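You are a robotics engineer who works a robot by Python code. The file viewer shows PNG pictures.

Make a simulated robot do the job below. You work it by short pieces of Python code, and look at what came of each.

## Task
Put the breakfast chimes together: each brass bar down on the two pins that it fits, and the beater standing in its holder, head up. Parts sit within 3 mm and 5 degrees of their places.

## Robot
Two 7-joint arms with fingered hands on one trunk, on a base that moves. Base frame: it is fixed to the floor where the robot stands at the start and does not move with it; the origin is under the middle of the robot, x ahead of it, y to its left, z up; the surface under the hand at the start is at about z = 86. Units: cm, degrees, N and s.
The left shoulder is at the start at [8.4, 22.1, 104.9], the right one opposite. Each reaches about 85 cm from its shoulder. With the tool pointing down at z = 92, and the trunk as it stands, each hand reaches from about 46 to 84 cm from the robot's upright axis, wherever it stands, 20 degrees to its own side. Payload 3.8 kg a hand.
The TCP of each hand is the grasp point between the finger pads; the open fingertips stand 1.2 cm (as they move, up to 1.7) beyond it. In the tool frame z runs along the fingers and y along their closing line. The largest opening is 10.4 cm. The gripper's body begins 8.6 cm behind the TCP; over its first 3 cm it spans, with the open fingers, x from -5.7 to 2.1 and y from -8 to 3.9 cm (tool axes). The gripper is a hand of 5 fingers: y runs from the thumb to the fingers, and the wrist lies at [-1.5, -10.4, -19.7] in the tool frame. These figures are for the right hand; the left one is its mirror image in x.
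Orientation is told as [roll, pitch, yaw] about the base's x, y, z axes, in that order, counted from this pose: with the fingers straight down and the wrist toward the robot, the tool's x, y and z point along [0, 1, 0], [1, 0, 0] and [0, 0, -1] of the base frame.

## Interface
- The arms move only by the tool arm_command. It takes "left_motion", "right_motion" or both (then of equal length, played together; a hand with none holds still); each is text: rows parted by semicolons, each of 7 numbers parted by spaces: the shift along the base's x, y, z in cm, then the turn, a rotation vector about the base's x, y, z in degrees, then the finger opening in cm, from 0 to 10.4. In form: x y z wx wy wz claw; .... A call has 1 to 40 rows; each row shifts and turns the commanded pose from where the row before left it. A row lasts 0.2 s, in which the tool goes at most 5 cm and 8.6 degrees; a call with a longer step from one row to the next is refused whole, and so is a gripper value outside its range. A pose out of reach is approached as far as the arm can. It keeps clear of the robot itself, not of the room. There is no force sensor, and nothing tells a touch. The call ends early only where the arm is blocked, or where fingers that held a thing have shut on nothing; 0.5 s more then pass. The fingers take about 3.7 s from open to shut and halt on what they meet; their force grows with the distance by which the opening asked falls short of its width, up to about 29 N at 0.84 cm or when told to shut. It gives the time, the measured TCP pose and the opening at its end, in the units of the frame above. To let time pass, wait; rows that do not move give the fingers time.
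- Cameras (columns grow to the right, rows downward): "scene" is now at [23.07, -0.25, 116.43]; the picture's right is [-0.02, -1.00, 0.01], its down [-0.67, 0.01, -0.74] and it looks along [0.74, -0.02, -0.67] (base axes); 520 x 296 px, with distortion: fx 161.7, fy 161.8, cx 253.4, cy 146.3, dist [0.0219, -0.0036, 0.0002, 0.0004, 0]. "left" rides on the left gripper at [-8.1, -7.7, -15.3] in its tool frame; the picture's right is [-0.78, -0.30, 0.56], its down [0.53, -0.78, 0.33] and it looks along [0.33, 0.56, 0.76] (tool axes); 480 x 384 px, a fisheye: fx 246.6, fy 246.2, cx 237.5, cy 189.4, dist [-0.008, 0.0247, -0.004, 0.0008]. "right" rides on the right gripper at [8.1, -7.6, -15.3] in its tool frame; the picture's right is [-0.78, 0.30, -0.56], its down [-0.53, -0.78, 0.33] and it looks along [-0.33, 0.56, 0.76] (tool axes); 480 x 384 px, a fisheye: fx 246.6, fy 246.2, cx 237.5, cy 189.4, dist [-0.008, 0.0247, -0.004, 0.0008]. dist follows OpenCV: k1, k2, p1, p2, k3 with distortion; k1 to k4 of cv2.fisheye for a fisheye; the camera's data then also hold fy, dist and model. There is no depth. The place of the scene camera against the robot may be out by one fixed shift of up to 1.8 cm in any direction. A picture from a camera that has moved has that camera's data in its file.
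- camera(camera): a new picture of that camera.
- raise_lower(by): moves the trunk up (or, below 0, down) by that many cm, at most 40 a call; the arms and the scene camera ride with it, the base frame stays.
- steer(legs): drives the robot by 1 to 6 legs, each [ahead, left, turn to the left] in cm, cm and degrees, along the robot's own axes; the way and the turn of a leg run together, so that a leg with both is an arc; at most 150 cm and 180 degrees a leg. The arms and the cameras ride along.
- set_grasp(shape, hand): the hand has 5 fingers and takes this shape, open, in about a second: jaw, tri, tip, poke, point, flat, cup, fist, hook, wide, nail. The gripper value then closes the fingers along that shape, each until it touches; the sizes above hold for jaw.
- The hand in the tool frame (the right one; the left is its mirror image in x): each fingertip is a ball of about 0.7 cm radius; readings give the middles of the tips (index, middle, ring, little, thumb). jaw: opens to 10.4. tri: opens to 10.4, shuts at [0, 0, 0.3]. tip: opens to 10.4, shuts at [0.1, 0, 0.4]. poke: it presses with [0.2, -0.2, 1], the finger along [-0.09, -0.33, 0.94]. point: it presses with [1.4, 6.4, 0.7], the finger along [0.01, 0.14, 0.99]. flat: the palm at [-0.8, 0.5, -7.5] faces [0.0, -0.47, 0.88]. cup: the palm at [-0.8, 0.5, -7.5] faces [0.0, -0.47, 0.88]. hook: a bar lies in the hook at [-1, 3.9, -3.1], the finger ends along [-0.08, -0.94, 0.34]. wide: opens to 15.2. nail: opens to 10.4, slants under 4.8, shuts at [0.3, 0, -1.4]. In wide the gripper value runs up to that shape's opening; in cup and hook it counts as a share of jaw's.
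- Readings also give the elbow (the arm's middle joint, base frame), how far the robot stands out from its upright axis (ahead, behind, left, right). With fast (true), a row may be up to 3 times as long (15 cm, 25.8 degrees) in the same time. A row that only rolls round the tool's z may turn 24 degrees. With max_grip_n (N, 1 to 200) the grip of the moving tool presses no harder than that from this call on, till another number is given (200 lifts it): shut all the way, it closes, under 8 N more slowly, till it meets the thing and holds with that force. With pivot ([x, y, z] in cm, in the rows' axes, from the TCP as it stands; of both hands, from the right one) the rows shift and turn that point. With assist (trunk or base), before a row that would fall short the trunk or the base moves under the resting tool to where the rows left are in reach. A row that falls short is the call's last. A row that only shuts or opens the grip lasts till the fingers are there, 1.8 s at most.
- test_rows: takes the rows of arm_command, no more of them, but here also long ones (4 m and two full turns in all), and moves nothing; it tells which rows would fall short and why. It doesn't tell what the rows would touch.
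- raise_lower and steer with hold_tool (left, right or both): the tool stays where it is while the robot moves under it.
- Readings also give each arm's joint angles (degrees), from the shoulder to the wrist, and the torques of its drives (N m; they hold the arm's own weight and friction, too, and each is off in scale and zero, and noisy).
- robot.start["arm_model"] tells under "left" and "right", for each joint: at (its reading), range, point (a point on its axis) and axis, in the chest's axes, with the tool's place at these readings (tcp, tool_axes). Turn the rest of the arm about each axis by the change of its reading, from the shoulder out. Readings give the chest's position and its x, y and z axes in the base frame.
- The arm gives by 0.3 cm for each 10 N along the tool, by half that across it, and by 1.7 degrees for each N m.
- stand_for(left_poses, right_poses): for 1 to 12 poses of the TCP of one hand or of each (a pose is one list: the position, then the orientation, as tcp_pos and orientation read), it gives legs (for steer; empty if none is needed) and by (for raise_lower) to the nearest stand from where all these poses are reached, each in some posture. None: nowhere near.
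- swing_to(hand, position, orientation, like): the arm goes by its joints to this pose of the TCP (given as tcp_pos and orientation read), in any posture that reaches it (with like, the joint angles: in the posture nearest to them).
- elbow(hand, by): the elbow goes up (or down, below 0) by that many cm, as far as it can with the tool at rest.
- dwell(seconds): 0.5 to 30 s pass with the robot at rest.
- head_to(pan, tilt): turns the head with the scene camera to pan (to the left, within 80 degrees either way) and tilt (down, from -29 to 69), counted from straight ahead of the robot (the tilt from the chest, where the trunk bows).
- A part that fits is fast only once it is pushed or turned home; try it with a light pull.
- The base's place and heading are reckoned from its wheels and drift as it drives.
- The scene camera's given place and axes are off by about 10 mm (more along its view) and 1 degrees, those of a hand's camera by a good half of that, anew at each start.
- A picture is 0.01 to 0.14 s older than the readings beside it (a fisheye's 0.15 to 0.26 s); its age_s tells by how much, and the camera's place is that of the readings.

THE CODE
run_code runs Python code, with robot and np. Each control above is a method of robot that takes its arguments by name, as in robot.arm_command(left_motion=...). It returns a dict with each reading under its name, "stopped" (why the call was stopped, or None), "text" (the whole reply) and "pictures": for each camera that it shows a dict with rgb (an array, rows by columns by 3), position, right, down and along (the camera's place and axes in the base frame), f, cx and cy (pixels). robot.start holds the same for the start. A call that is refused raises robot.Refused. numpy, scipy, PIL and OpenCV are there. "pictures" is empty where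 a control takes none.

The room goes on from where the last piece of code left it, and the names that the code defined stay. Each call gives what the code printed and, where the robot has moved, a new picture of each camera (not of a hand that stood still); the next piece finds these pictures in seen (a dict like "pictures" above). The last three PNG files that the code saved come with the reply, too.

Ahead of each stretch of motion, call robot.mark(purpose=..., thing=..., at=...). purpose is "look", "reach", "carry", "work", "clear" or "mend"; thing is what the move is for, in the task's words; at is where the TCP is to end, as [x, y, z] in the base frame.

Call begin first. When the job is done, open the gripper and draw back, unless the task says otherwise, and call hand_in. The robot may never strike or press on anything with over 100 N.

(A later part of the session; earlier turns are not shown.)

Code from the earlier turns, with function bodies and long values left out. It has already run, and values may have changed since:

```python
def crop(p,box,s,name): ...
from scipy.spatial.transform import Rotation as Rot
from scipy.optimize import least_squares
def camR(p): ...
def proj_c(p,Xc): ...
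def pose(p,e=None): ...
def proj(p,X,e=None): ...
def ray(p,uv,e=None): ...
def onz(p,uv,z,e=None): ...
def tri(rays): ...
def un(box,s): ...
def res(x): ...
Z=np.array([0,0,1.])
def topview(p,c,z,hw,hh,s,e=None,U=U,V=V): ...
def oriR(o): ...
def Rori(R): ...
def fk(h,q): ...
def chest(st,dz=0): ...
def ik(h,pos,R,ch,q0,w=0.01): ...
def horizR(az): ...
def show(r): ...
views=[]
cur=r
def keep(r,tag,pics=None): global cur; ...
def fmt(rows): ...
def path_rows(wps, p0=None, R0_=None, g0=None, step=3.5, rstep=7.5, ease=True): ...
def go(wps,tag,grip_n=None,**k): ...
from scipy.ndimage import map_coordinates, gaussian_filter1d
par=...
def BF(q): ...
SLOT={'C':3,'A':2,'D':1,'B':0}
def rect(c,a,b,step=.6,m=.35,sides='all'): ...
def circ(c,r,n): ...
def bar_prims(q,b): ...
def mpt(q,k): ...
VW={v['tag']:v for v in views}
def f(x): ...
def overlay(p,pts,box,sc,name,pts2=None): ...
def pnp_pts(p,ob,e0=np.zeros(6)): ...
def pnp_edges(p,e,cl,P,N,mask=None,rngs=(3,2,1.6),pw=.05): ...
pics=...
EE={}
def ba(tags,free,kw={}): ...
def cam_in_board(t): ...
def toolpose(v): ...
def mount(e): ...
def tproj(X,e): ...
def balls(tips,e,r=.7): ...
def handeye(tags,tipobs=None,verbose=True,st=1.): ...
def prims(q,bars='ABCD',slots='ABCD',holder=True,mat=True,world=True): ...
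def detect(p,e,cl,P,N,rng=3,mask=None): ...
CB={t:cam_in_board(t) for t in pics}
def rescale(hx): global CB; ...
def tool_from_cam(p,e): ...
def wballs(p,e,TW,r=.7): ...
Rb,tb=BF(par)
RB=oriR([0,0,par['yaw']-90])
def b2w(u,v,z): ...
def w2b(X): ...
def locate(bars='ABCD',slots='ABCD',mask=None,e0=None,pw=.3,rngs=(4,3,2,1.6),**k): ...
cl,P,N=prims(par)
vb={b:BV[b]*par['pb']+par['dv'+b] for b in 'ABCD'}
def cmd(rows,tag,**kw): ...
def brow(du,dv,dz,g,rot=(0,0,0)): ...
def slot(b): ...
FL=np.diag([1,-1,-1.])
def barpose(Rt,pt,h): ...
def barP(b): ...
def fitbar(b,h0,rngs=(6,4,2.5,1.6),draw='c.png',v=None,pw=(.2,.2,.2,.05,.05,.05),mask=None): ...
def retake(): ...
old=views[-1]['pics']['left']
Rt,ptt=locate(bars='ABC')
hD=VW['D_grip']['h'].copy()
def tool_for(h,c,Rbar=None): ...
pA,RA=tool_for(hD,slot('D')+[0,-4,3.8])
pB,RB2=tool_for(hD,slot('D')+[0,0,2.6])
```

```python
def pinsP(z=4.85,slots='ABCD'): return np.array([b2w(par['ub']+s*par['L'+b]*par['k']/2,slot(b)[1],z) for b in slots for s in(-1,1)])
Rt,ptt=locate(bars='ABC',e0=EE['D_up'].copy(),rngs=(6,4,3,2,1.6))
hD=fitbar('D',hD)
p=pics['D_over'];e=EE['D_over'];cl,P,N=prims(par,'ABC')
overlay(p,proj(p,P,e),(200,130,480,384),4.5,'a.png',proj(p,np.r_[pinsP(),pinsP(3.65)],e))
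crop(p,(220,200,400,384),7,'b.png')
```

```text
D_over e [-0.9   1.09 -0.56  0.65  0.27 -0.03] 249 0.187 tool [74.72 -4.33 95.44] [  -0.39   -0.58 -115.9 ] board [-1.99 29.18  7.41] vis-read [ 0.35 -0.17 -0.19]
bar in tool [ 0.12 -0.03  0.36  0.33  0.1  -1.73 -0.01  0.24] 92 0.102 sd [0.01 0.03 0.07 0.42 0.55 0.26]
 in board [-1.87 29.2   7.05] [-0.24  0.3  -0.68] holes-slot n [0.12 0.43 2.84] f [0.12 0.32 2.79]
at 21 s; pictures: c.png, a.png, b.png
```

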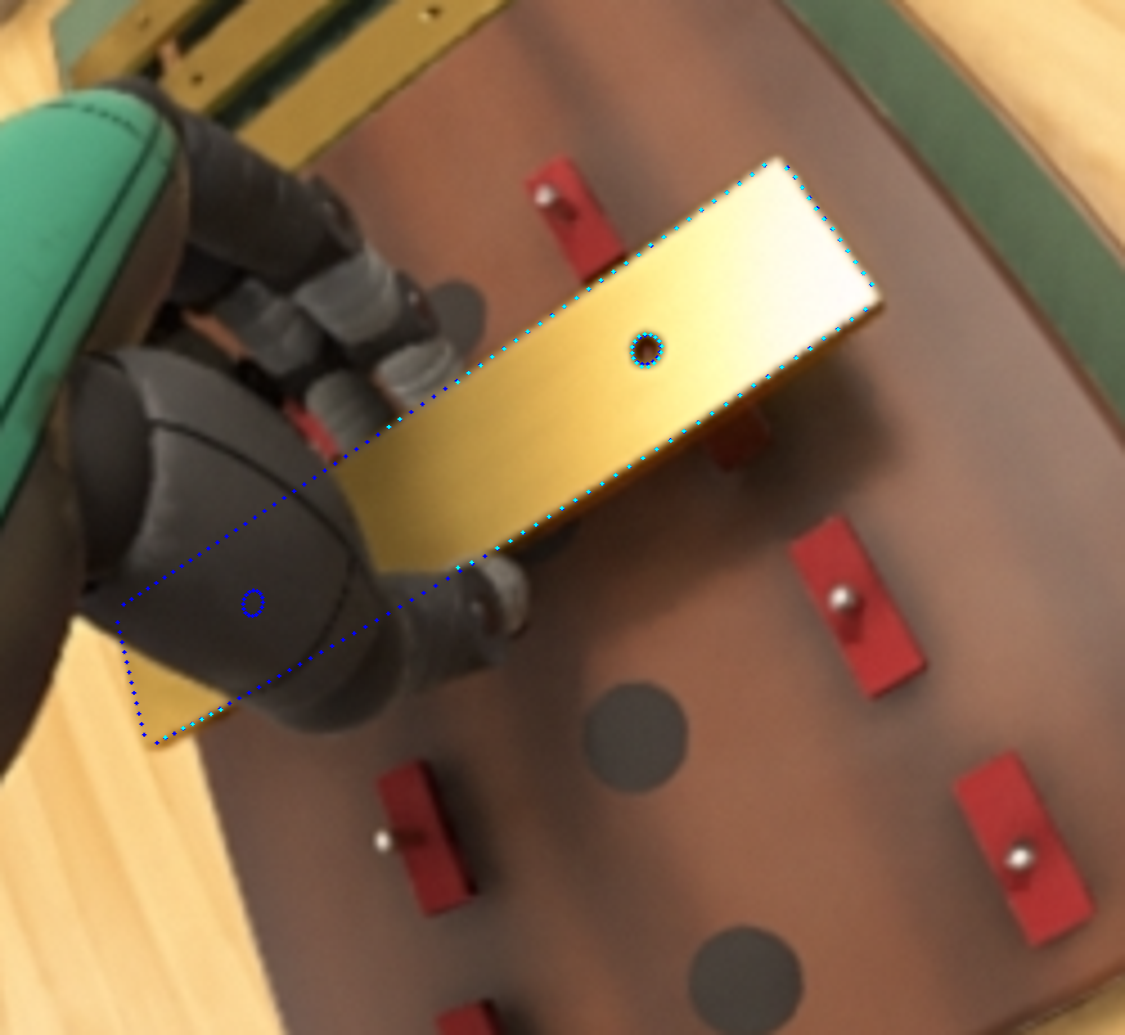

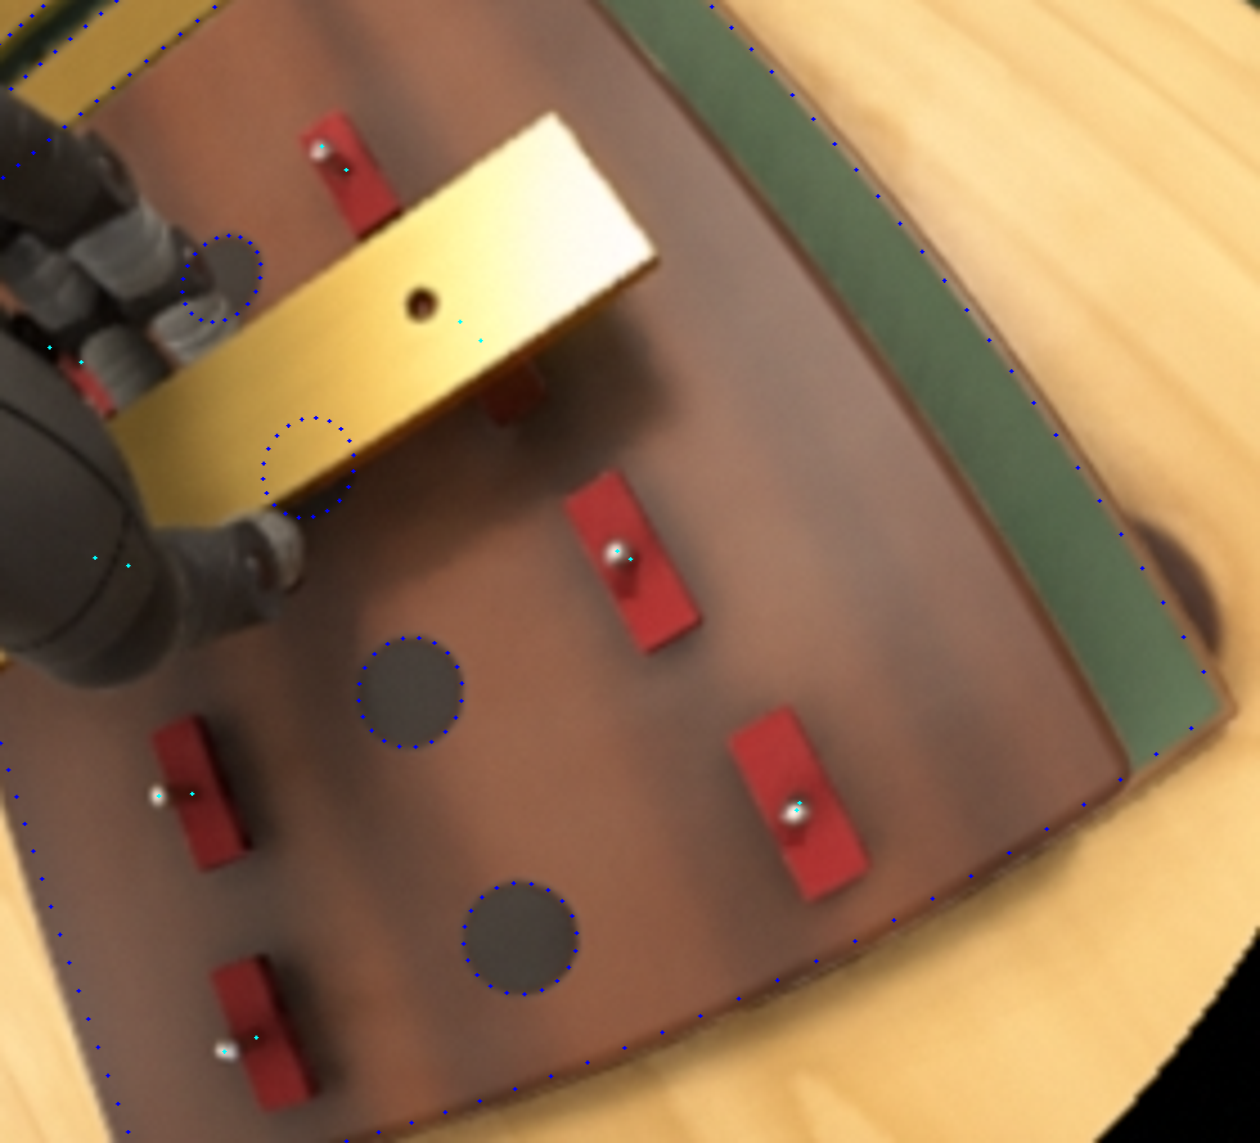

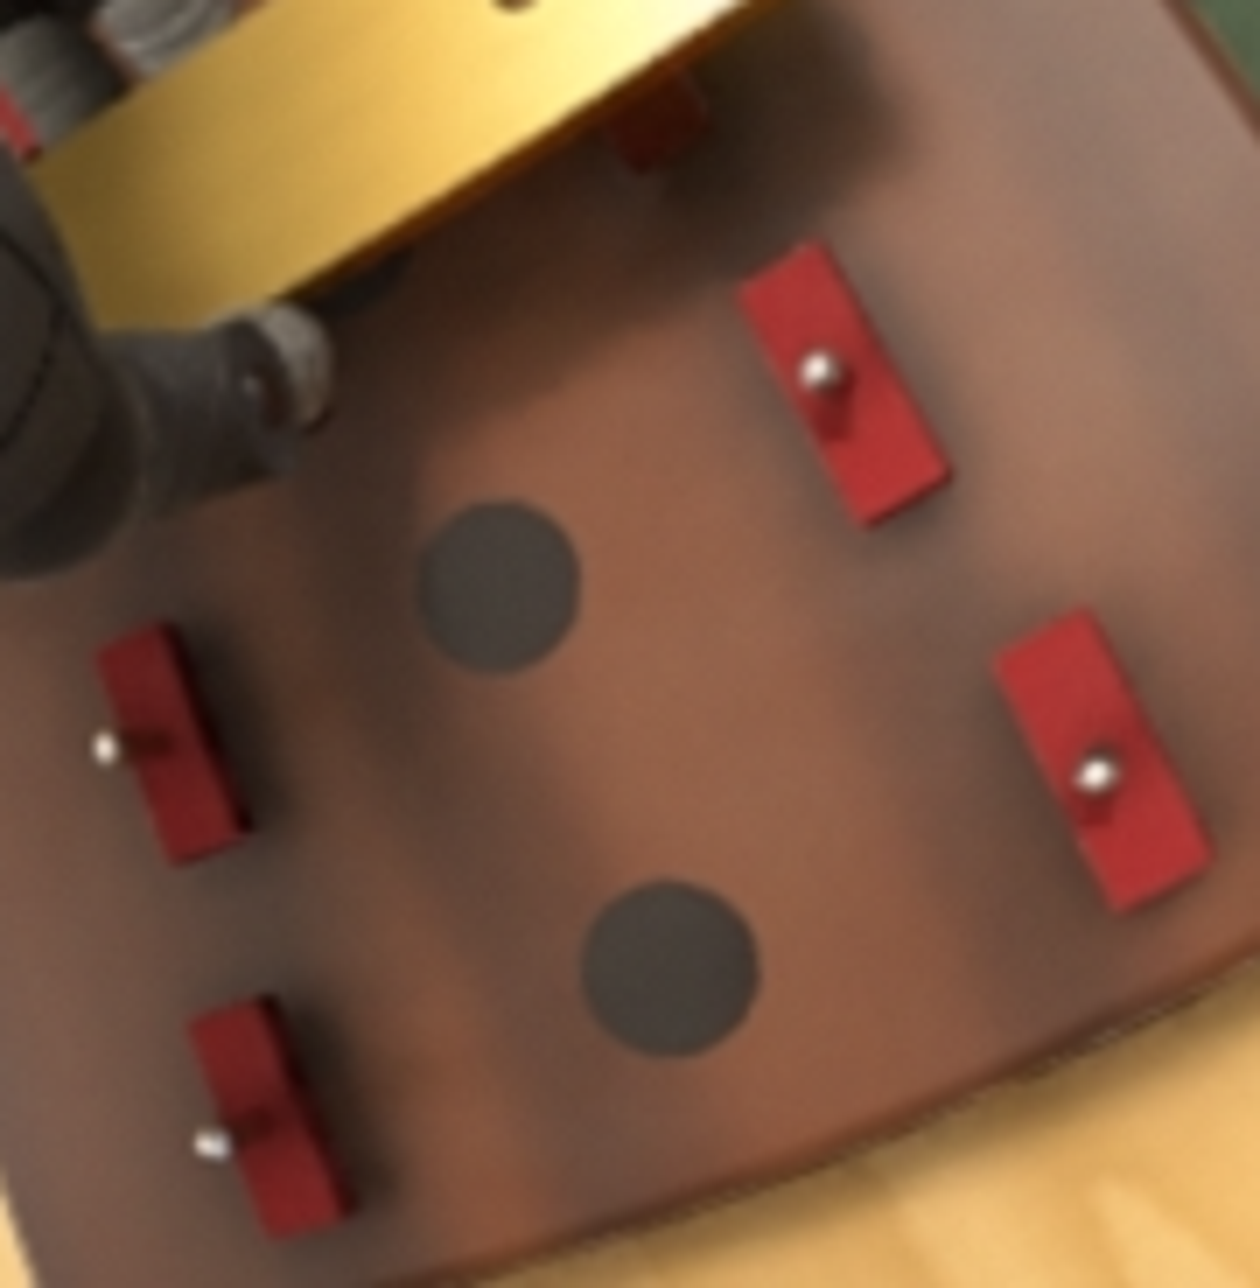

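```python
_detect=detect
def detect(p,e,cl,P,N,rng=3,mask=None):
    idx,Q,n=_detect(p,e,cl,P,N,rng,mask)
    if len(cl)==176: # held bar: also its edges against the pale counter (blue channel)
        rest=np.array([i for i in range(len(cl)) if cl[i]=='bar' and i not in idx],int)
        a=proj(p,P[rest],e);tt=proj(p,P[rest]+.02*np.cross(N[rest],Z),e)-a;m=np.stack([tt[:,1],-tt[:,0]],1);m/=np.linalg.norm(m,axis=1)[:,None]
        m*=np.sign(((proj(p,P[rest]+.02*N[rest],e)-a)*m).sum(1))[:,None]
        s=np.arange(-rng-2,rng+2.01,.2);xy=a[:,None]+m[:,None]*s[None,:,None];im=p['rgb'].astype(float)
        C=np.stack([map_coordinates(im[...,k],[xy[...,1],xy[...,0]],order=3,mode='nearest') for k in range(3)],-1)
        for i in range(len(rest)):
            g=gaussian_filter1d(C[i].mean(1),2,order=1)*5;j=10+np.argmax(g[10:-10])
            if j<=10 or j>=len(s)-11 or g[j]<7: continue
            ins=C[i,j-9];ou=C[i,j+9]
            if ins[0]>130 and ins[0]-ins[2]>70 and ou[0]>200 and ou[2]-ins[2]>20 and C[i,j-9:j+9,0].min()>ins[0]-10:
                d=.5*(g[j-1]-g[j+1])/(g[j-1]-2*g[j]+g[j+1])
                idx=np.r_[idx,rest[i]];Q=np.r_[Q,[a[i]+m[i]*(s[j]+.2*d)]];n=np.r_[n,[m[i]]]
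    return idx,Q,n
def pin_obs(p,e,X):
    a=proj(p,X,e);im=p['rgb'][...,2].astype(float);I=[];Q=[]
    for i,(x,y) in enumerate(a):
        if not(6<x<473 and 6<y<377): continue
        x0,y0=int(round(x)),int(round(y));w=im[y0-4:y0+5,x0-4:x0+5];rgb=p['rgb'][y0-4:y0+5,x0-4:x0+5].astype(float)
        bd=np.r_[w[0],w[-1],w[:,0],w[:,-1]]
        if w.max()<bd.max()+45 or np.median(rgb[...,1])>140: continue
        w=np.clip(w-(bd.max()+.2*(w.max()-bd.max())),0,None);yy,xx=np.mgrid[-4:5,-4:5]
        I.append(i);Q.append([x0+(w*xx).sum()/w.sum(),y0+(w*yy).sum()/w.sum()])
    return np.array(I,int),np.array(Q).reshape(-1,2)
def locate_box(bars,slots,extra=None):
    v=views[-1];t=v['tag'];p=v['pics']['left']
    e0=EE[t] if t in EE else EBOX.copy()
    cl,P,N=prims(par,bars,slots,holder=False)
    if extra is not None: cl,P,N=np.r_[cl,extra[0]],np.r_[P,extra[1]],np.r_[N,extra[2]]
    e,_,_=pnp_edges(p,e0.copy(),cl,P,N,rngs=(6,4,3,2),pw=.3)
    idx,Q,n=detect(p,e,cl,P,N,1.6);X=pinsP(4.9,slots);I,Qp=pin_obs(p,e,X)
    wt=np.where(w2b(P[idx])[:,2]>2,1.,.4)
    s=least_squares(lambda e:np.r_[((proj(p,P[idx],e)-Q)*n).sum(1)*wt,1.*(proj(p,X[I],e)-Qp).ravel() if len(I) else [],.2*(e-e0)],e,loss='soft_l1',f_scale=.2);e=s.x
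    pics[t]=p;EE[t]=e;VW[t]=v;CB[t]=cam_in_board(t);v['Rt'],v['pt']=tool_from_cam(p,e)
    print(t,'e',e,{c:int((cl[idx]==c).sum()) for c in set(cl.tolist())},'tool in board',w2b(v['pt']),Rori(v['Rt']),'vis-read',v['pt']-v['pos'])
    if len(I): print(' pins',I,(proj(p,X[I],e)-Qp).round(2).tolist())
    return v['Rt'],v['pt']
EBOX=EE['D_over'].copy()
Rt,ptt=locate_box('ABC','ABC');hD=fitbar('D',hD,draw=None);EBOX=EE['D_over'].copy()
pB,RB2=tool_for(hD,slot('D')+[0,0,1.7])
r=go([(pB,RB2,0)],'D_o2',p0=ptt,R0_=Rt,step=.6)
Rt,ptt=locate_box('ABC','ABC');hD=fitbar('D',hD,rngs=(3,2,1.6))
```

```text
D_over e [-0.89  1.05 -0.57  0.59  0.23  0.03] {'bar': 97, 'mat': 79, 'hole': 22, 'disc': 48} tool in board [-2.   29.17  7.42] [  -0.31   -0.54 -115.89] vis-read [ 0.34 -0.17 -0.17]
 pins [0 1 2 4 5] [[0.44, -0.17], [0.17, 0.02], [0.43, -1.18], [0.43, -0.38], [-0.46, 0.07]]
bar in tool [ 0.12 -0.06  0.3   0.62  0.46 -1.89  0.    0.24] 102 0.113 sd [0.01 0.02 0.03 0.39 0.2  0.11]
 in board [-1.88 29.22  7.12] [ 0.09 -0.15 -0.52] holes-slot n [0.11 0.44 2.88] f [0.11 0.36 2.9 ]
4 rows
stopped None
time_s 22.3
left_tcp_pos [74.14, -4.82, 94.49]
left_orientation [-0.1, -0.4, -115.1]
left_grip_width 2.41
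left_fingertips [[-0.45, 1.86, 0.33], [1.07, 1.83, 0.38], [2.7, 1.81, 0.01], [4.32, 1.5, -1.21], [0.07, -2.3, 0.3]]
left_joint angles [77.7, 41.5, -62.2, 56.7, 107.1, -89.2, -80.5]
left_joint torques [17.8, 1.94, 6.81, 2.1, 1.16, 0.23, 0.11]
left_elbow [50.87, 19.51, 112.07]
right_tcp_pos [44.25, -52.24, 121.43]
robot x, y, heading [11.26, -6.84, -22.0]
chest position [11.18, -6.73, 118.78]
D_o2 e [-0.87  1.19 -0.67  0.51  0.36  0.07] {'bar': 93, 'mat': 78, 'hole': 26, 'disc': 45} tool in board [-2.03 28.7   6.26] [  -0.42   -0.42 -115.44] vis-read [ 0.35  0.07 -0.2 ]
 pins [0 1 2 4 5] [[0.24, -0.47], [-0.55, 0.03], [0.1, -0.26], [0.79, -0.45], [-0.2, 0.02]]
bar in tool [ 0.12 -0.05  0.32  0.31  0.58 -1.96 -0.    0.21] 102 0.097 sd [0.01 0.02 0.03 0.37 0.18 0.09]
 in board [-1.91 28.74  5.94] [-0.1  -0.15  0.02] holes-slot n [ 0.07 -0.08  1.7 ] f [ 0.07 -0.08  1.72]
at 22 s; pictures: scene, left, c.png
```

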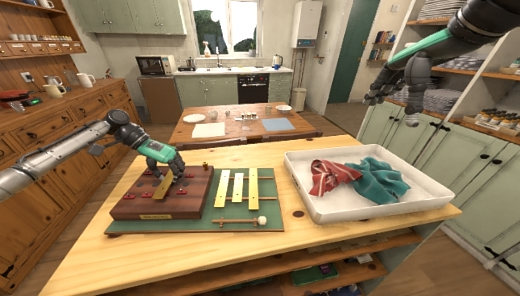

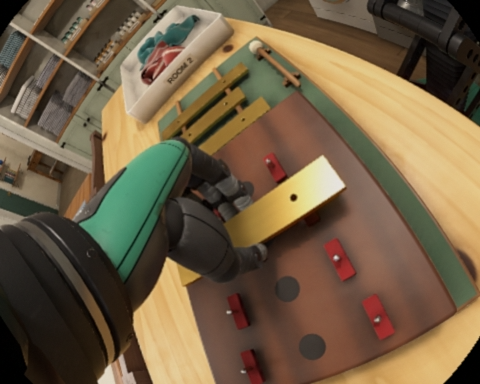

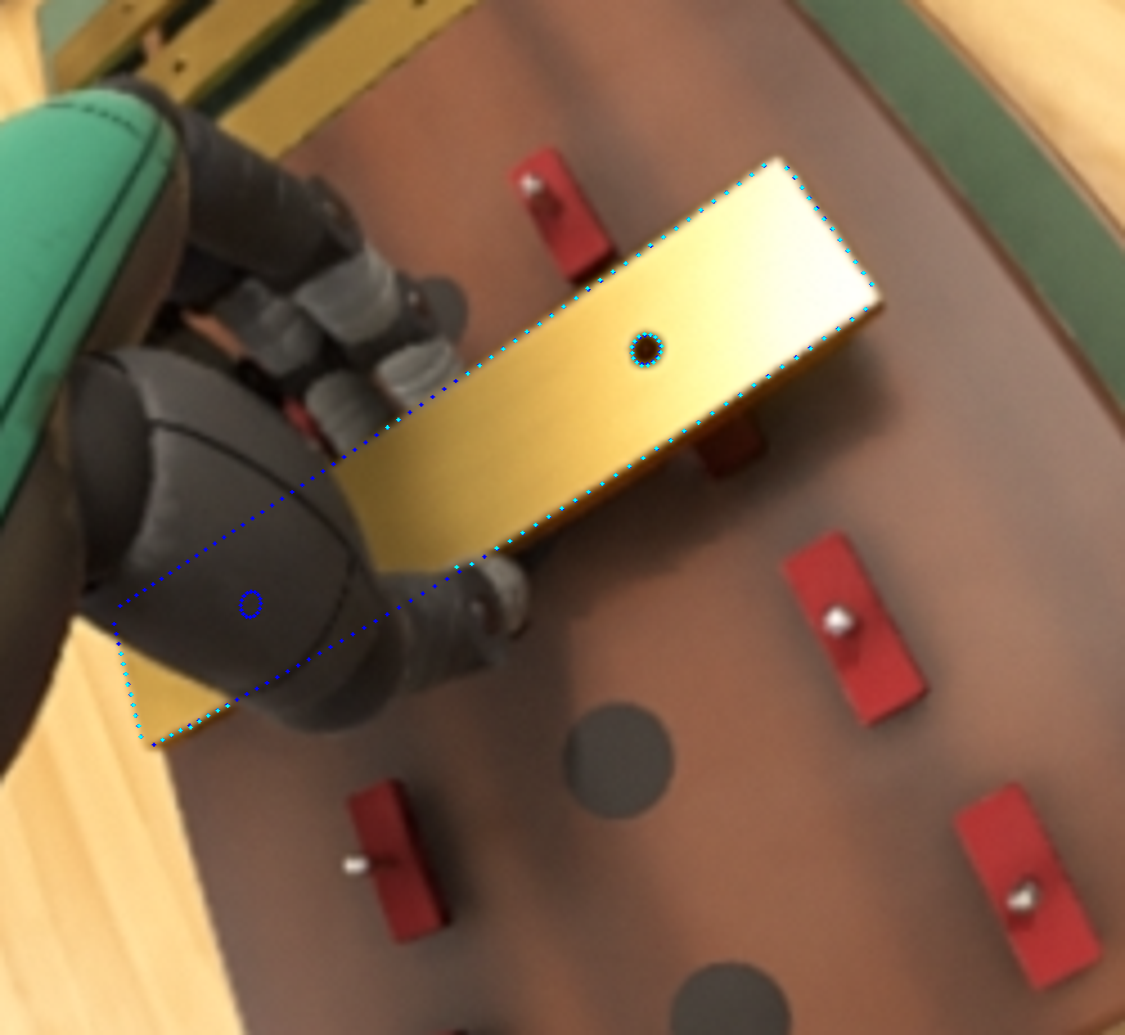

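```python
r=cmd([brow(-.07,.08,-.2,0),brow(0,0,-.25,0),brow(0,0,-.25,0),brow(0,0,-.25,0)],'D_o3')
Rt,ptt=locate_box('ABC','ABC');hD=fitbar('D',hD,rngs=(4,3,2,1.6))
```

```text
stopped None
time_s 23.4
left_tcp_pos [74.03, -4.76, 93.43]
left_orientation [-0.1, -0.4, -115.1]
left_grip_width 2.41
left_fingertips [[-0.45, 1.86, 0.33], [1.07, 1.83, 0.38], [2.7, 1.81, 0.01], [4.32, 1.5, -1.21], [0.07, -2.3, 0.3]]
left_joint angles [76.8, 41.4, -62.1, 56.4, 106.9, -88.6, -81.2]
left_joint torques [18.04, 1.75, 6.98, 1.76, 1.26, 0.25, 0.09]
left_elbow [50.56, 20.06, 111.98]
right_tcp_pos [44.26, -52.24, 121.43]
robot x, y, heading [11.26, -6.84, -22.0]
chest position [11.2, -6.74, 118.83]
D_o3 e [-0.98  1.02 -0.79  0.56  0.34  0.04] {'bar': 80, 'mat': 77, 'hole': 23, 'disc': 43} tool in board [-2.11 28.68  5.53] [  -0.52   -0.47 -115.46] vis-read [0.38 0.03 0.13]
 pins [0 1 2 4 5] [[0.42, -0.61], [0.07, -0.18], [0.3, -0.07], [0.05, -0.68], [0.25, -0.07]]
bar in tool [ 0.11 -0.08  0.24  0.19  1.59 -2.21 -0.03  0.17] 95 0.085 sd [0.01 0.02 0.04 0.46 0.23 0.1 ]
 in board [-2.   28.76  5.29] [-0.29 -1.06  0.24] holes-slot n [-0.01 -0.08  0.97] f [-0.01 -0.04  1.14]
at 23 s; pictures: scene, left, c.png
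```

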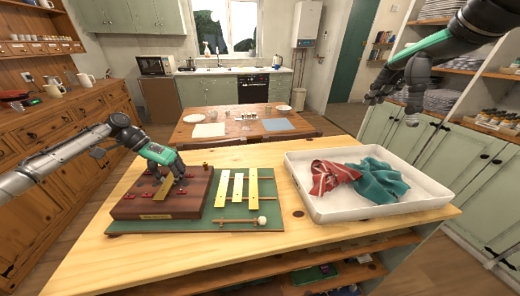

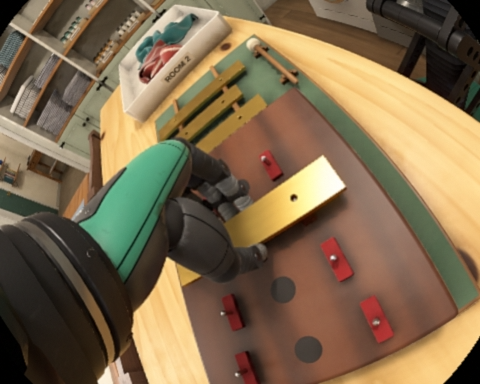

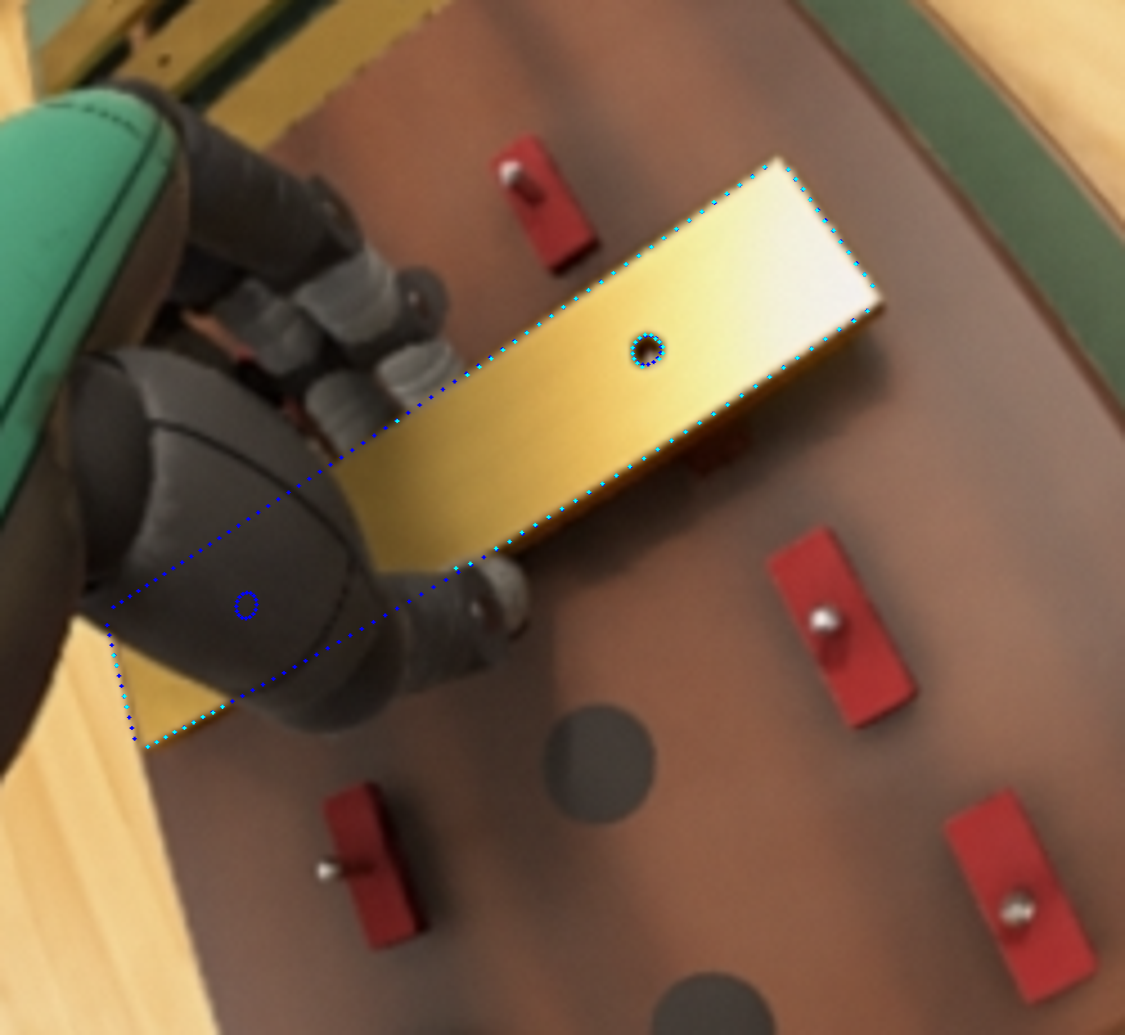

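```python
r=cmd([brow(0,.06,-.15,0),brow(0,0,-.15,0),brow(0,0,-.15,0)],'D_o4')
Rt,ptt=locate_box('ABC','ABC');hD=fitbar('D',hD,rngs=(4,3,2,1.6))
crop(views[-1]['pics']['scene'],(120,150,220,215),11,'a.png')
```

```text
stopped None
time_s 24.6
left_tcp_pos [74.1, -4.67, 93.03]
left_orientation [-0.1, -0.4, -115.1]
left_grip_width 2.41
left_fingertips [[-0.45, 1.86, 0.33], [1.07, 1.83, 0.38], [2.7, 1.81, 0.01], [4.32, 1.5, -1.21], [0.07, -2.3, 0.3]]
left_joint angles [76.3, 41.3, -62.1, 56.1, 106.8, -88.3, -81.7]
left_joint torques [18.59, 0.87, 6.62, 1.76, 1.16, 0.03, -0.01]
left_elbow [50.9, 19.62, 111.63]
right_tcp_pos [44.25, -52.24, 121.43]
robot x, y, heading [11.26, -6.84, -22.0]
chest position [11.19, -6.74, 118.83]
D_o4 e [-0.93  1.22 -0.58  0.53  0.32 -0.06] {'bar': 82, 'mat': 78, 'hole': 26, 'disc': 40} tool in board [-2.14 28.71  4.92] [  -0.5    -0.47 -115.45] vis-read [ 0.29 -0.02 -0.08]
 pins [0 1 2 4 5] [[0.54, -0.69], [0.27, 0.03], [0.76, -1.28], [0.37, -0.72], [0.15, 0.05]]
bar in tool [ 0.14 -0.07  0.29  0.51  0.7  -1.68 -0.01  0.54] 101 0.085 sd [0.01 0.02 0.03 0.39 0.21 0.1 ]
 in board [-2.01 28.77  4.63] [ 0.05 -0.2  -0.28] holes-slot n [-0.02 -0.04  0.38] f [-0.02 -0.08  0.41]
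at 25 s; pictures: scene, left, c.png, a.png
```

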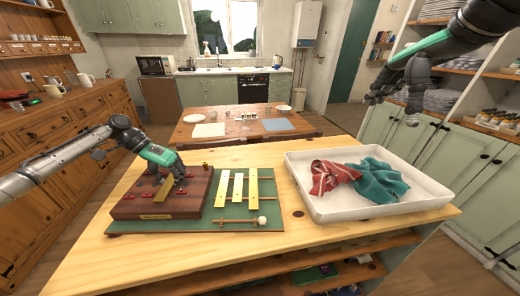

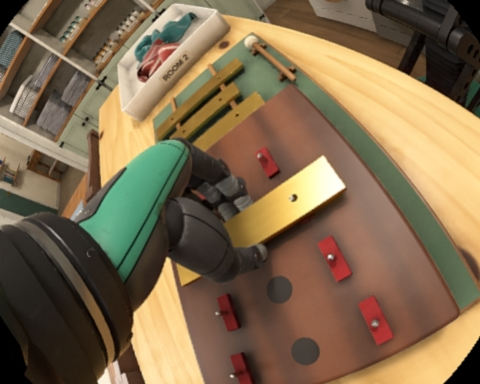

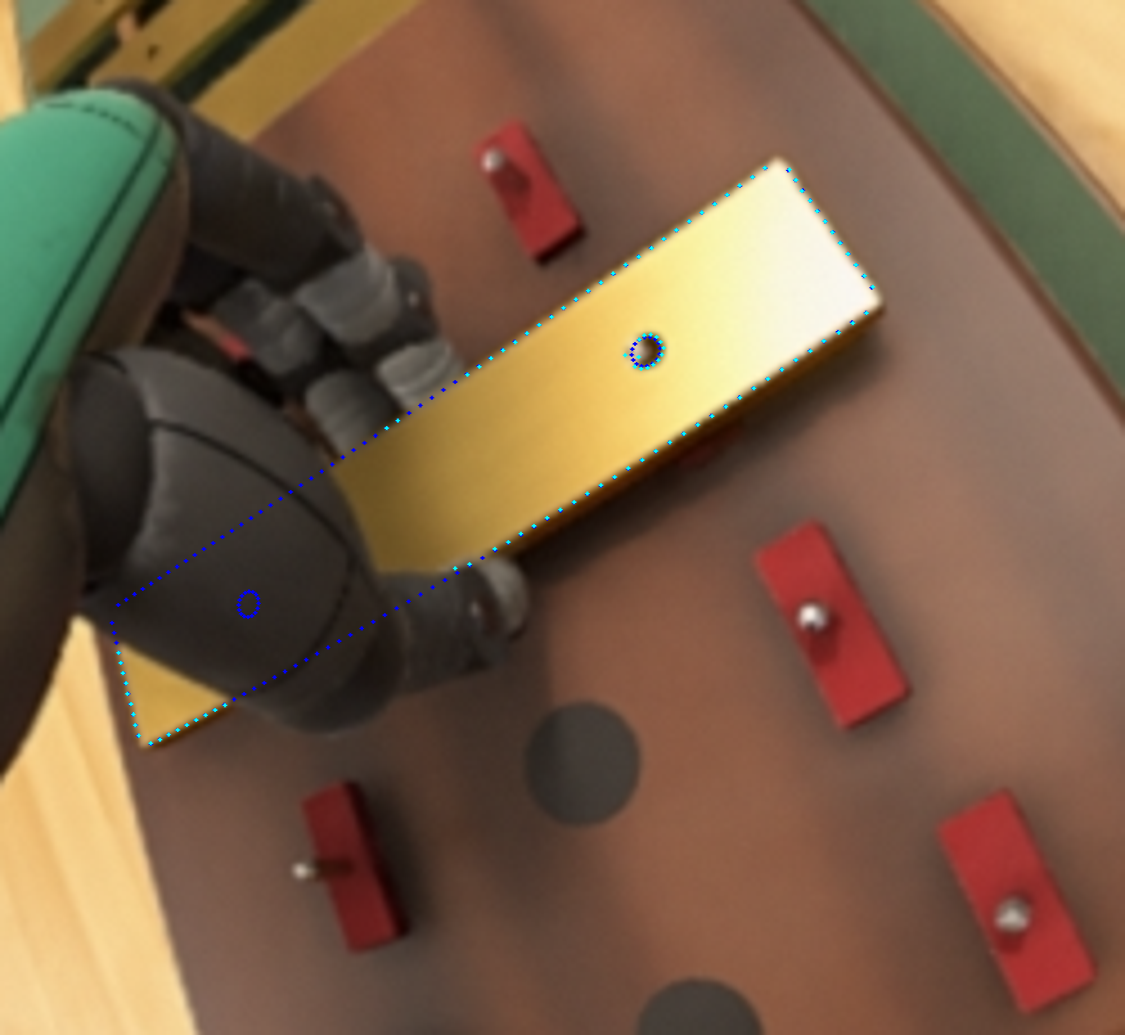

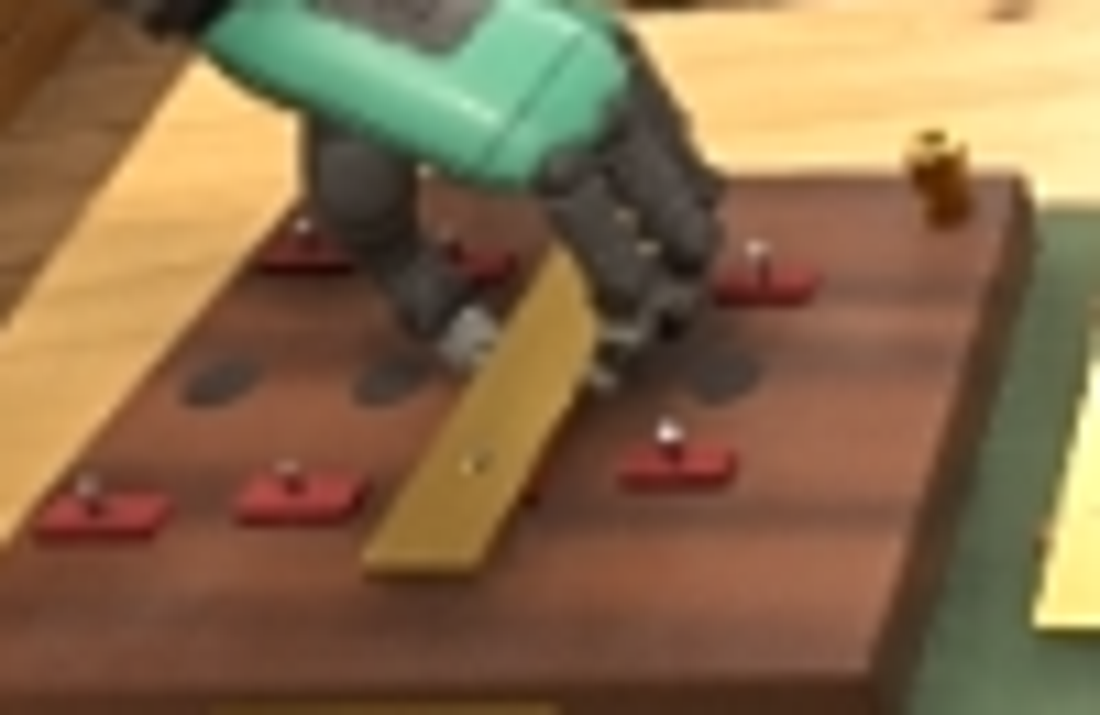

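```python
r=cmd([brow(0,0,-.3,0),brow(0,0,-.3,0)],'D_seat')
Rt,ptt=locate_box('ABC','ABC');hD=fitbar('D',hD,rngs=(4,3,2,1.6),draw=None)
robot.mark(purpose='clear',thing='brass bar on the third pair of pins',at=[float(a) for a in ptt+[0,0,4]])
r=cmd([brow(0,0,0,3.8)],'D_open')
Rt,ptt=locate_box('ABC','ABC');hD=fitbar('D',hD,rngs=(4,3,2,1.6))
```

```text
stopped None
time_s 25.2
left_tcp_pos [74.15, -4.53, 92.84]
left_orientation [0.1, -0.3, -114.9]
left_grip_width 2.41
left_fingertips [[-0.45, 1.86, 0.33], [1.07, 1.83, 0.38], [2.7, 1.81, 0.01], [4.32, 1.5, -1.21], [0.07, -2.3, 0.3]]
left_joint angles [76.1, 41.1, -62.1, 55.9, 106.5, -88.0, -82.0]
left_joint torques [14.59, 0.46, 4.98, 0.91, 0.72, 0.23, -0.02]
left_elbow [50.68, 19.55, 111.71]
right_tcp_pos [43.96, -52.04, 121.39]
robot x, y, heading [11.26, -6.84, -22.0]
chest position [11.12, -6.79, 118.74]
D_seat e [-0.81  1.05 -0.53  0.6   0.42 -0.  ] {'bar': 82, 'mat': 77, 'hole': 23, 'disc': 40} tool in board [-2.15 28.73  4.65] [  -0.42   -0.48 -115.43] vis-read [ 0.24 -0.14 -0.16]
 pins [0 1 2 4 5] [[0.74, -0.51], [0.28, 0.15], [0.87, -1.56], [0.22, -0.8], [0.33, 0.11]]
bar in tool [ 0.14 -0.05  0.3   0.18  0.65 -1.82 -0.02  0.34] 102 0.082 sd [0.01 0.02 0.03 0.4  0.22 0.1 ]
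 in board [-2.01 28.78  4.34] [-0.29 -0.22 -0.12] holes-slot n [-0.03 -0.04  0.09] f [-0.03 -0.06  0.13]
stopped None
time_s 26.7
left_tcp_pos [74.04, -4.82, 92.87]
left_orientation [0.2, -0.4, -115.1]
left_grip_width 4.17
left_fingertips [[-0.57, 2.81, 0.32], [1.13, 2.92, 0.38], [2.78, 2.73, -0.06], [4.34, 2.9, -1.2], [-0.02, -2.77, 0.29]]
left_joint angles [75.9, 41.2, -62.0, 56.1, 106.6, -87.9, -81.9]
left_joint torques [14.03, 1.52, 4.17, 1.11, 0.47, -0.05, 0.01]
left_elbow [50.69, 19.78, 111.56]
right_tcp_pos [43.97, -52.08, 121.36]
robot x, y, heading [11.27, -6.84, -22.0]
chest position [11.14, -6.82, 118.73]
D_open e [-0.96  1.1  -0.61  0.64  0.53  0.05] {'bar': 83, 'mat': 76, 'hole': 21, 'disc': 36} tool in board [-2.12 28.6   4.61] [  -0.35   -0.45 -115.49] vis-read [ 0.33  0.01 -0.23]
 pins [0 1] [[0.58, -0.71], [0.08, 0.06]]
bar in tool [ 0.14 -0.13  0.45  0.35  0.02 -1.96 -0.01  0.44] 111 0.085 sd [0.01 0.02 0.03 0.37 0.16 0.08]
 in board [-1.98 28.72  4.16] [-0.08  0.34 -0.03] holes-slot n [ 0.01 -0.1  -0.04] f [ 0.01 -0.11 -0.1 ]
at 27 s; pictures: scene, left, c.png
```

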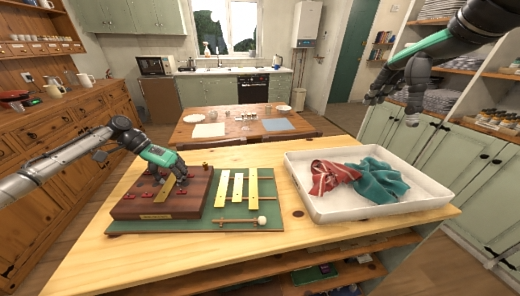

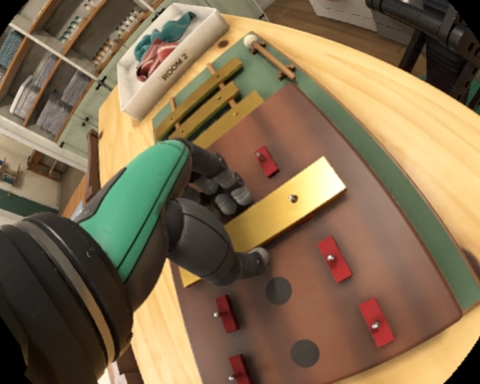

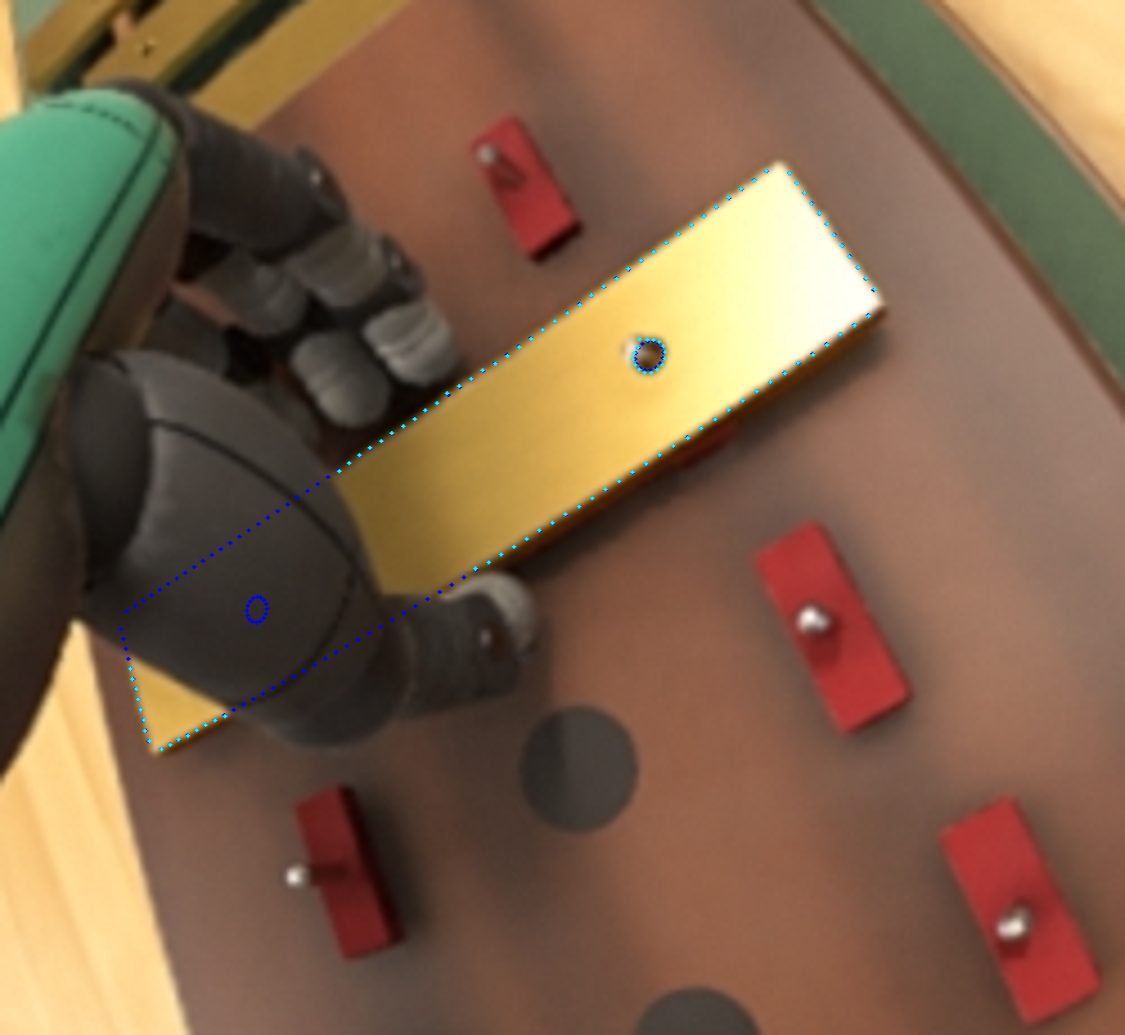

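```python
OB=np.array([-.03,-.19,-.1]);OX=np.array([.33,-.05,-.18])
RG=oriR([0,0,-113.3])
tC=b2w(-.15,vb['C']-.05,.12)
robot.mark(purpose='reach',thing='longest brass bar',at=[float(a) for a in tC])
p0=np.array([74.1,-4.7,92.45])
r=go([(p0+[0,0,2.5],oriR([0,-.3,-115]),3.8,1.5),(b2w(-2,24,8.8)-OX,RG,3.8),(b2w(-.8,12,8.3)-OB,RG,3.8,4.5),(b2w(-.15,vb['C']+1,4)-OB,RG,3.8,4),(tC+[0,0,1.5]-OB,RG,3.8,1.8)],'C_pre2',p0=p0,R0_=oriR([-.1,-.4,-115.1]))
Rt,ptt=locate(bars='ABC',slots='')
print(w2b(views[-1]['tips']@Rt.T+ptt))
crop(views[-1]['pics']['scene'],(100,140,290,240),6,'a.png')
```

```text
12 rows
stopped stopped in row 2 (left hand): the held thing left the tool; the commanded pose is now the measured one
time_s 27.4
left_tcp_pos [74.06, -4.57, 93.15]
left_orientation [0.1, -0.4, -115.1]
left_grip_width 3.88
left_fingertips [[-0.65, 2.71, 0.36], [1.09, 2.58, 0.39], [2.78, 2.73, -0.06], [4.34, 2.9, -1.2], [0.07, -2.92, 0.26]]
left_joint angles [76.3, 41.3, -61.8, 56.0, 106.6, -88.5, -81.7]
left_joint torques [16.51, 0.94, 6.02, 1.45, 0.98, 0.14, 0.02]
left_elbow [50.8, 19.55, 111.86]
right_tcp_pos [44.12, -52.14, 121.5]
robot x, y, heading [11.26, -6.85, -22.1]
chest position [11.15, -6.87, 118.7]
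C_pre2 e [-0.5   1.27 -0.61  0.58  0.11 -0.02] 176 0.153 tool [74.46 -4.51 92.83] [  -0.2    -0.7  -115.37] board [-2.15 28.91  4.8 ] vis-read [ 0.4   0.06 -0.32]
[[-2.89 26.22  4.48]
 [-1.14 26.29  4.44]
 [ 0.54 26.09  4.88]
 [ 2.1  25.89  6.02]
 [-1.98 31.82  4.5 ]]
at 27 s; pictures: scene, left, a.png
```

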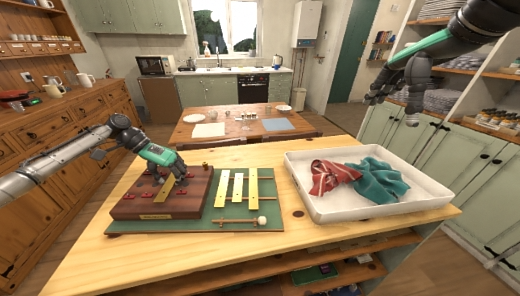

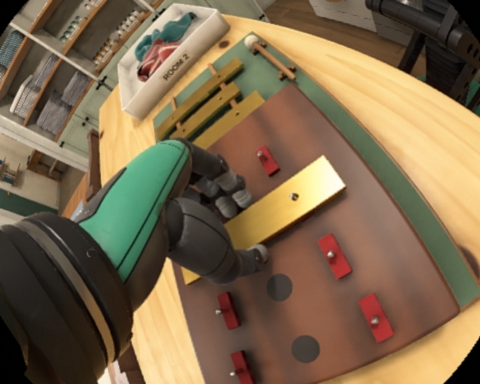

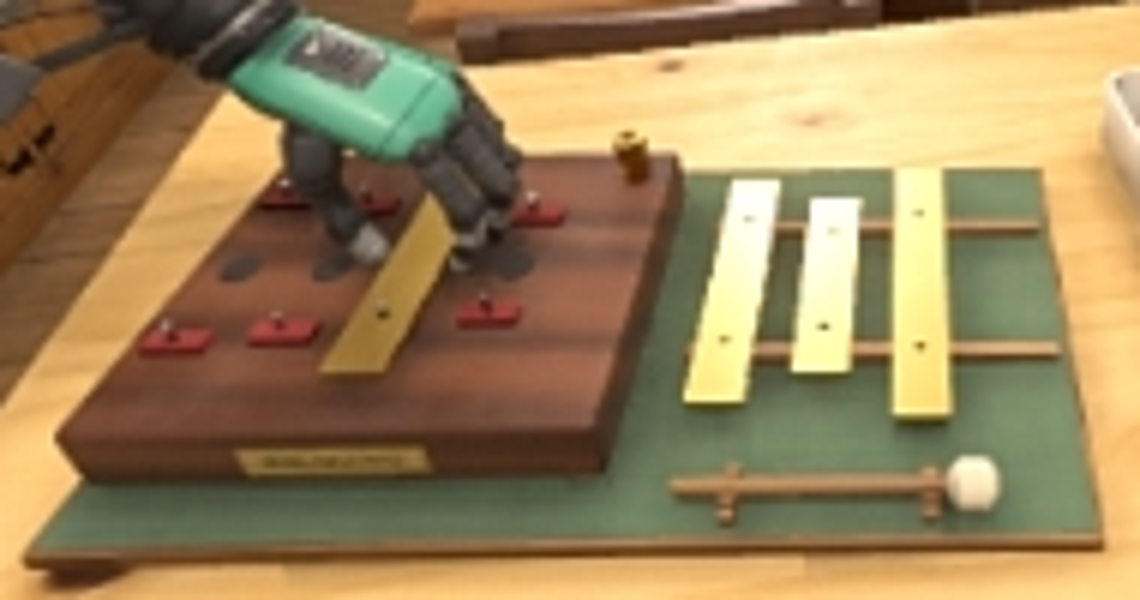

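```python
p0=np.array(cur['left_tcp_pos'])
r=go([(p0+[0,0,2],oriR([0,-.3,-115]),3.8,1.5),(b2w(-2,24,8.8)-OX,RG,3.8),(b2w(-.8,12,8.3)-OB,RG,3.8,4.5),(b2w(-.15,vb['C']+1,4)-OB,RG,3.8,4),(tC+[0,0,1.5]-OB,RG,3.8,1.8)],'C_pre3')
Rt,ptt=locate(bars='ABC',slots='')
print(w2b(views[-1]['tips']@Rt.T+ptt))
crop(views[-1]['pics']['scene'],(100,140,290,240),6,'a.png')
```

```text
11 rows
stopped None
time_s 30.2
left_tcp_pos [64.79, -31.62, 89.82]
left_orientation [-0.1, -0.1, -113.3]
left_grip_width 3.83
left_fingertips [[-0.62, 2.56, 0.43], [1.09, 2.58, 0.39], [2.78, 2.73, -0.06], [4.34, 2.9, -1.2], [-0.03, -2.73, 0.33]]
left_joint angles [77.2, 8.8, -67.0, 47.1, 95.2, -71.9, -61.8]
left_joint torques [18.25, -1.31, 5.47, 2.56, 0.83, 0.5, 0.06]
left_elbow [49.75, 3.27, 110.18]
right_tcp_pos [44.16, -52.09, 121.49]
robot x, y, heading [11.26, -6.84, -22.0]
chest position [11.16, -6.83, 118.75]
C_pre3 e [-0.74  0.79 -0.6   0.28  0.18  0.15] 237 0.12 tool [ 64.76 -31.72  89.61] [  -0.21   -0.05 -113.64] board [-0.21  0.09  1.58] vis-read [-0.03 -0.1  -0.21]
[[-0.83 -2.47  1.16]
 [ 0.88 -2.5   1.19]
 [ 2.57 -2.65  1.63]
 [ 4.13 -2.82  2.77]
 [-0.23  2.82  1.25]]
at 30 s; pictures: scene, left, a.png
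```

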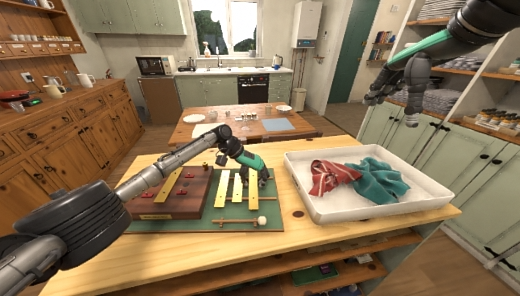

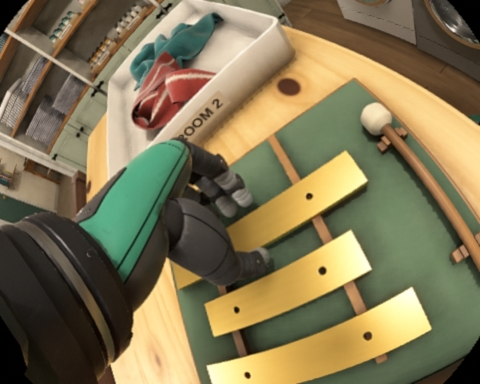

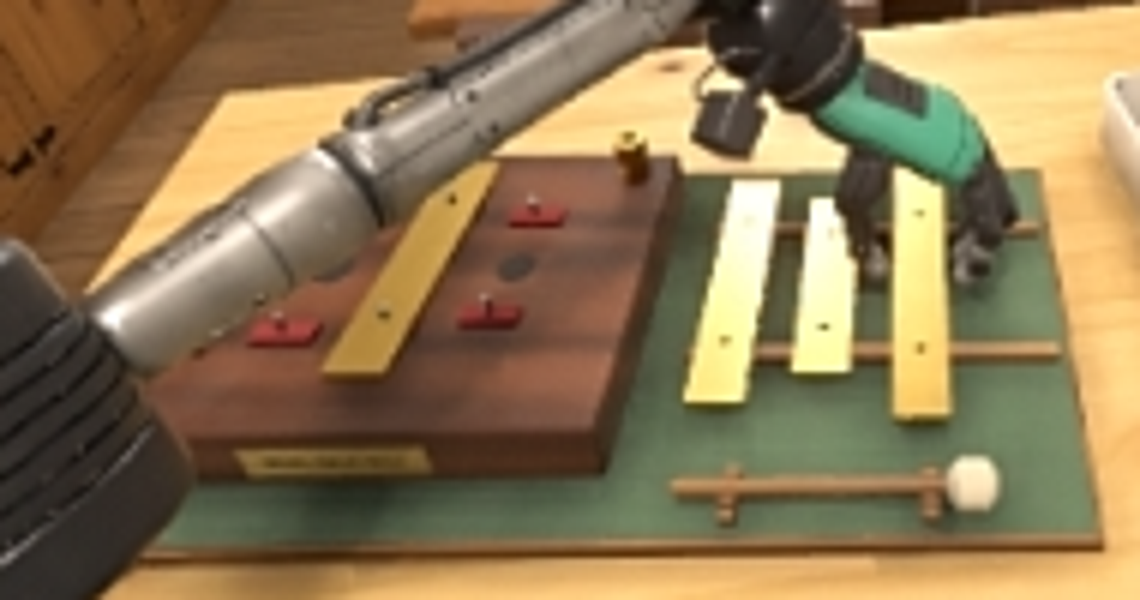

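```python
def down_grip(b,left,z=.22,n=16):
    rows=path_rows([(b2w(-.15+par['du'+b],vb[b]-.05,z),RB,3.8)],p0=ptt,R0_=Rt,step=.6)
    r=cmd(rows+[brow(0,0,0,0),brow(0,0,0,0)],b+'_grip',max_grip_n=n)
    R,p=locate(bars=left,slots='')
    h=fitbar(b,np.array([.12,-.05,.28,0,0,-2.]))
    return R,p,h
Rt,ptt,hC=down_grip('C','AB',n=18)
```

```text
stopped None
time_s 32.9
left_tcp_pos [64.9, -31.85, 88.29]
left_orientation [-0.1, -0.1, -113.3]
left_grip_width 2.4
left_fingertips [[-0.59, 1.8, 0.35], [1.19, 1.66, 0.33], [2.84, 1.66, 0.0], [4.28, 1.33, -1.17], [-0.08, -2.43, 0.28]]
left_joint angles [77.7, 8.0, -69.9, 44.6, 97.9, -70.2, -63.7]
left_joint torques [17.6, -2.19, 4.96, 1.41, 0.7, 0.34, 0.08]
left_elbow [49.65, 3.15, 109.96]
right_tcp_pos [44.24, -52.18, 121.52]
robot x, y, heading [11.27, -6.84, -22.0]
chest position [11.19, -6.82, 118.65]
C_grip e [-0.79  0.63 -0.46  0.28  0.2   0.24] 175 0.116 tool [ 64.87 -31.93  88.3 ] [  -0.13   -0.08 -113.68] board [-0.02 -0.06  0.27] vis-read [-0.03 -0.08  0.01]
bar in tool [ 0.   -0.21  0.14  0.64  0.89 -2.52 -0.02  0.1 ] 107 0.088 sd [0.01 0.01 0.02 0.36 0.13 0.07]
 in board [-0.02  0.15  0.12] [ 0.55 -0.77  2.32] holes-slot n [  1.97 -39.38  -4.18] f [  1.96 -38.93  -4.03]
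at 33 s; pictures: scene, left, c.png
```

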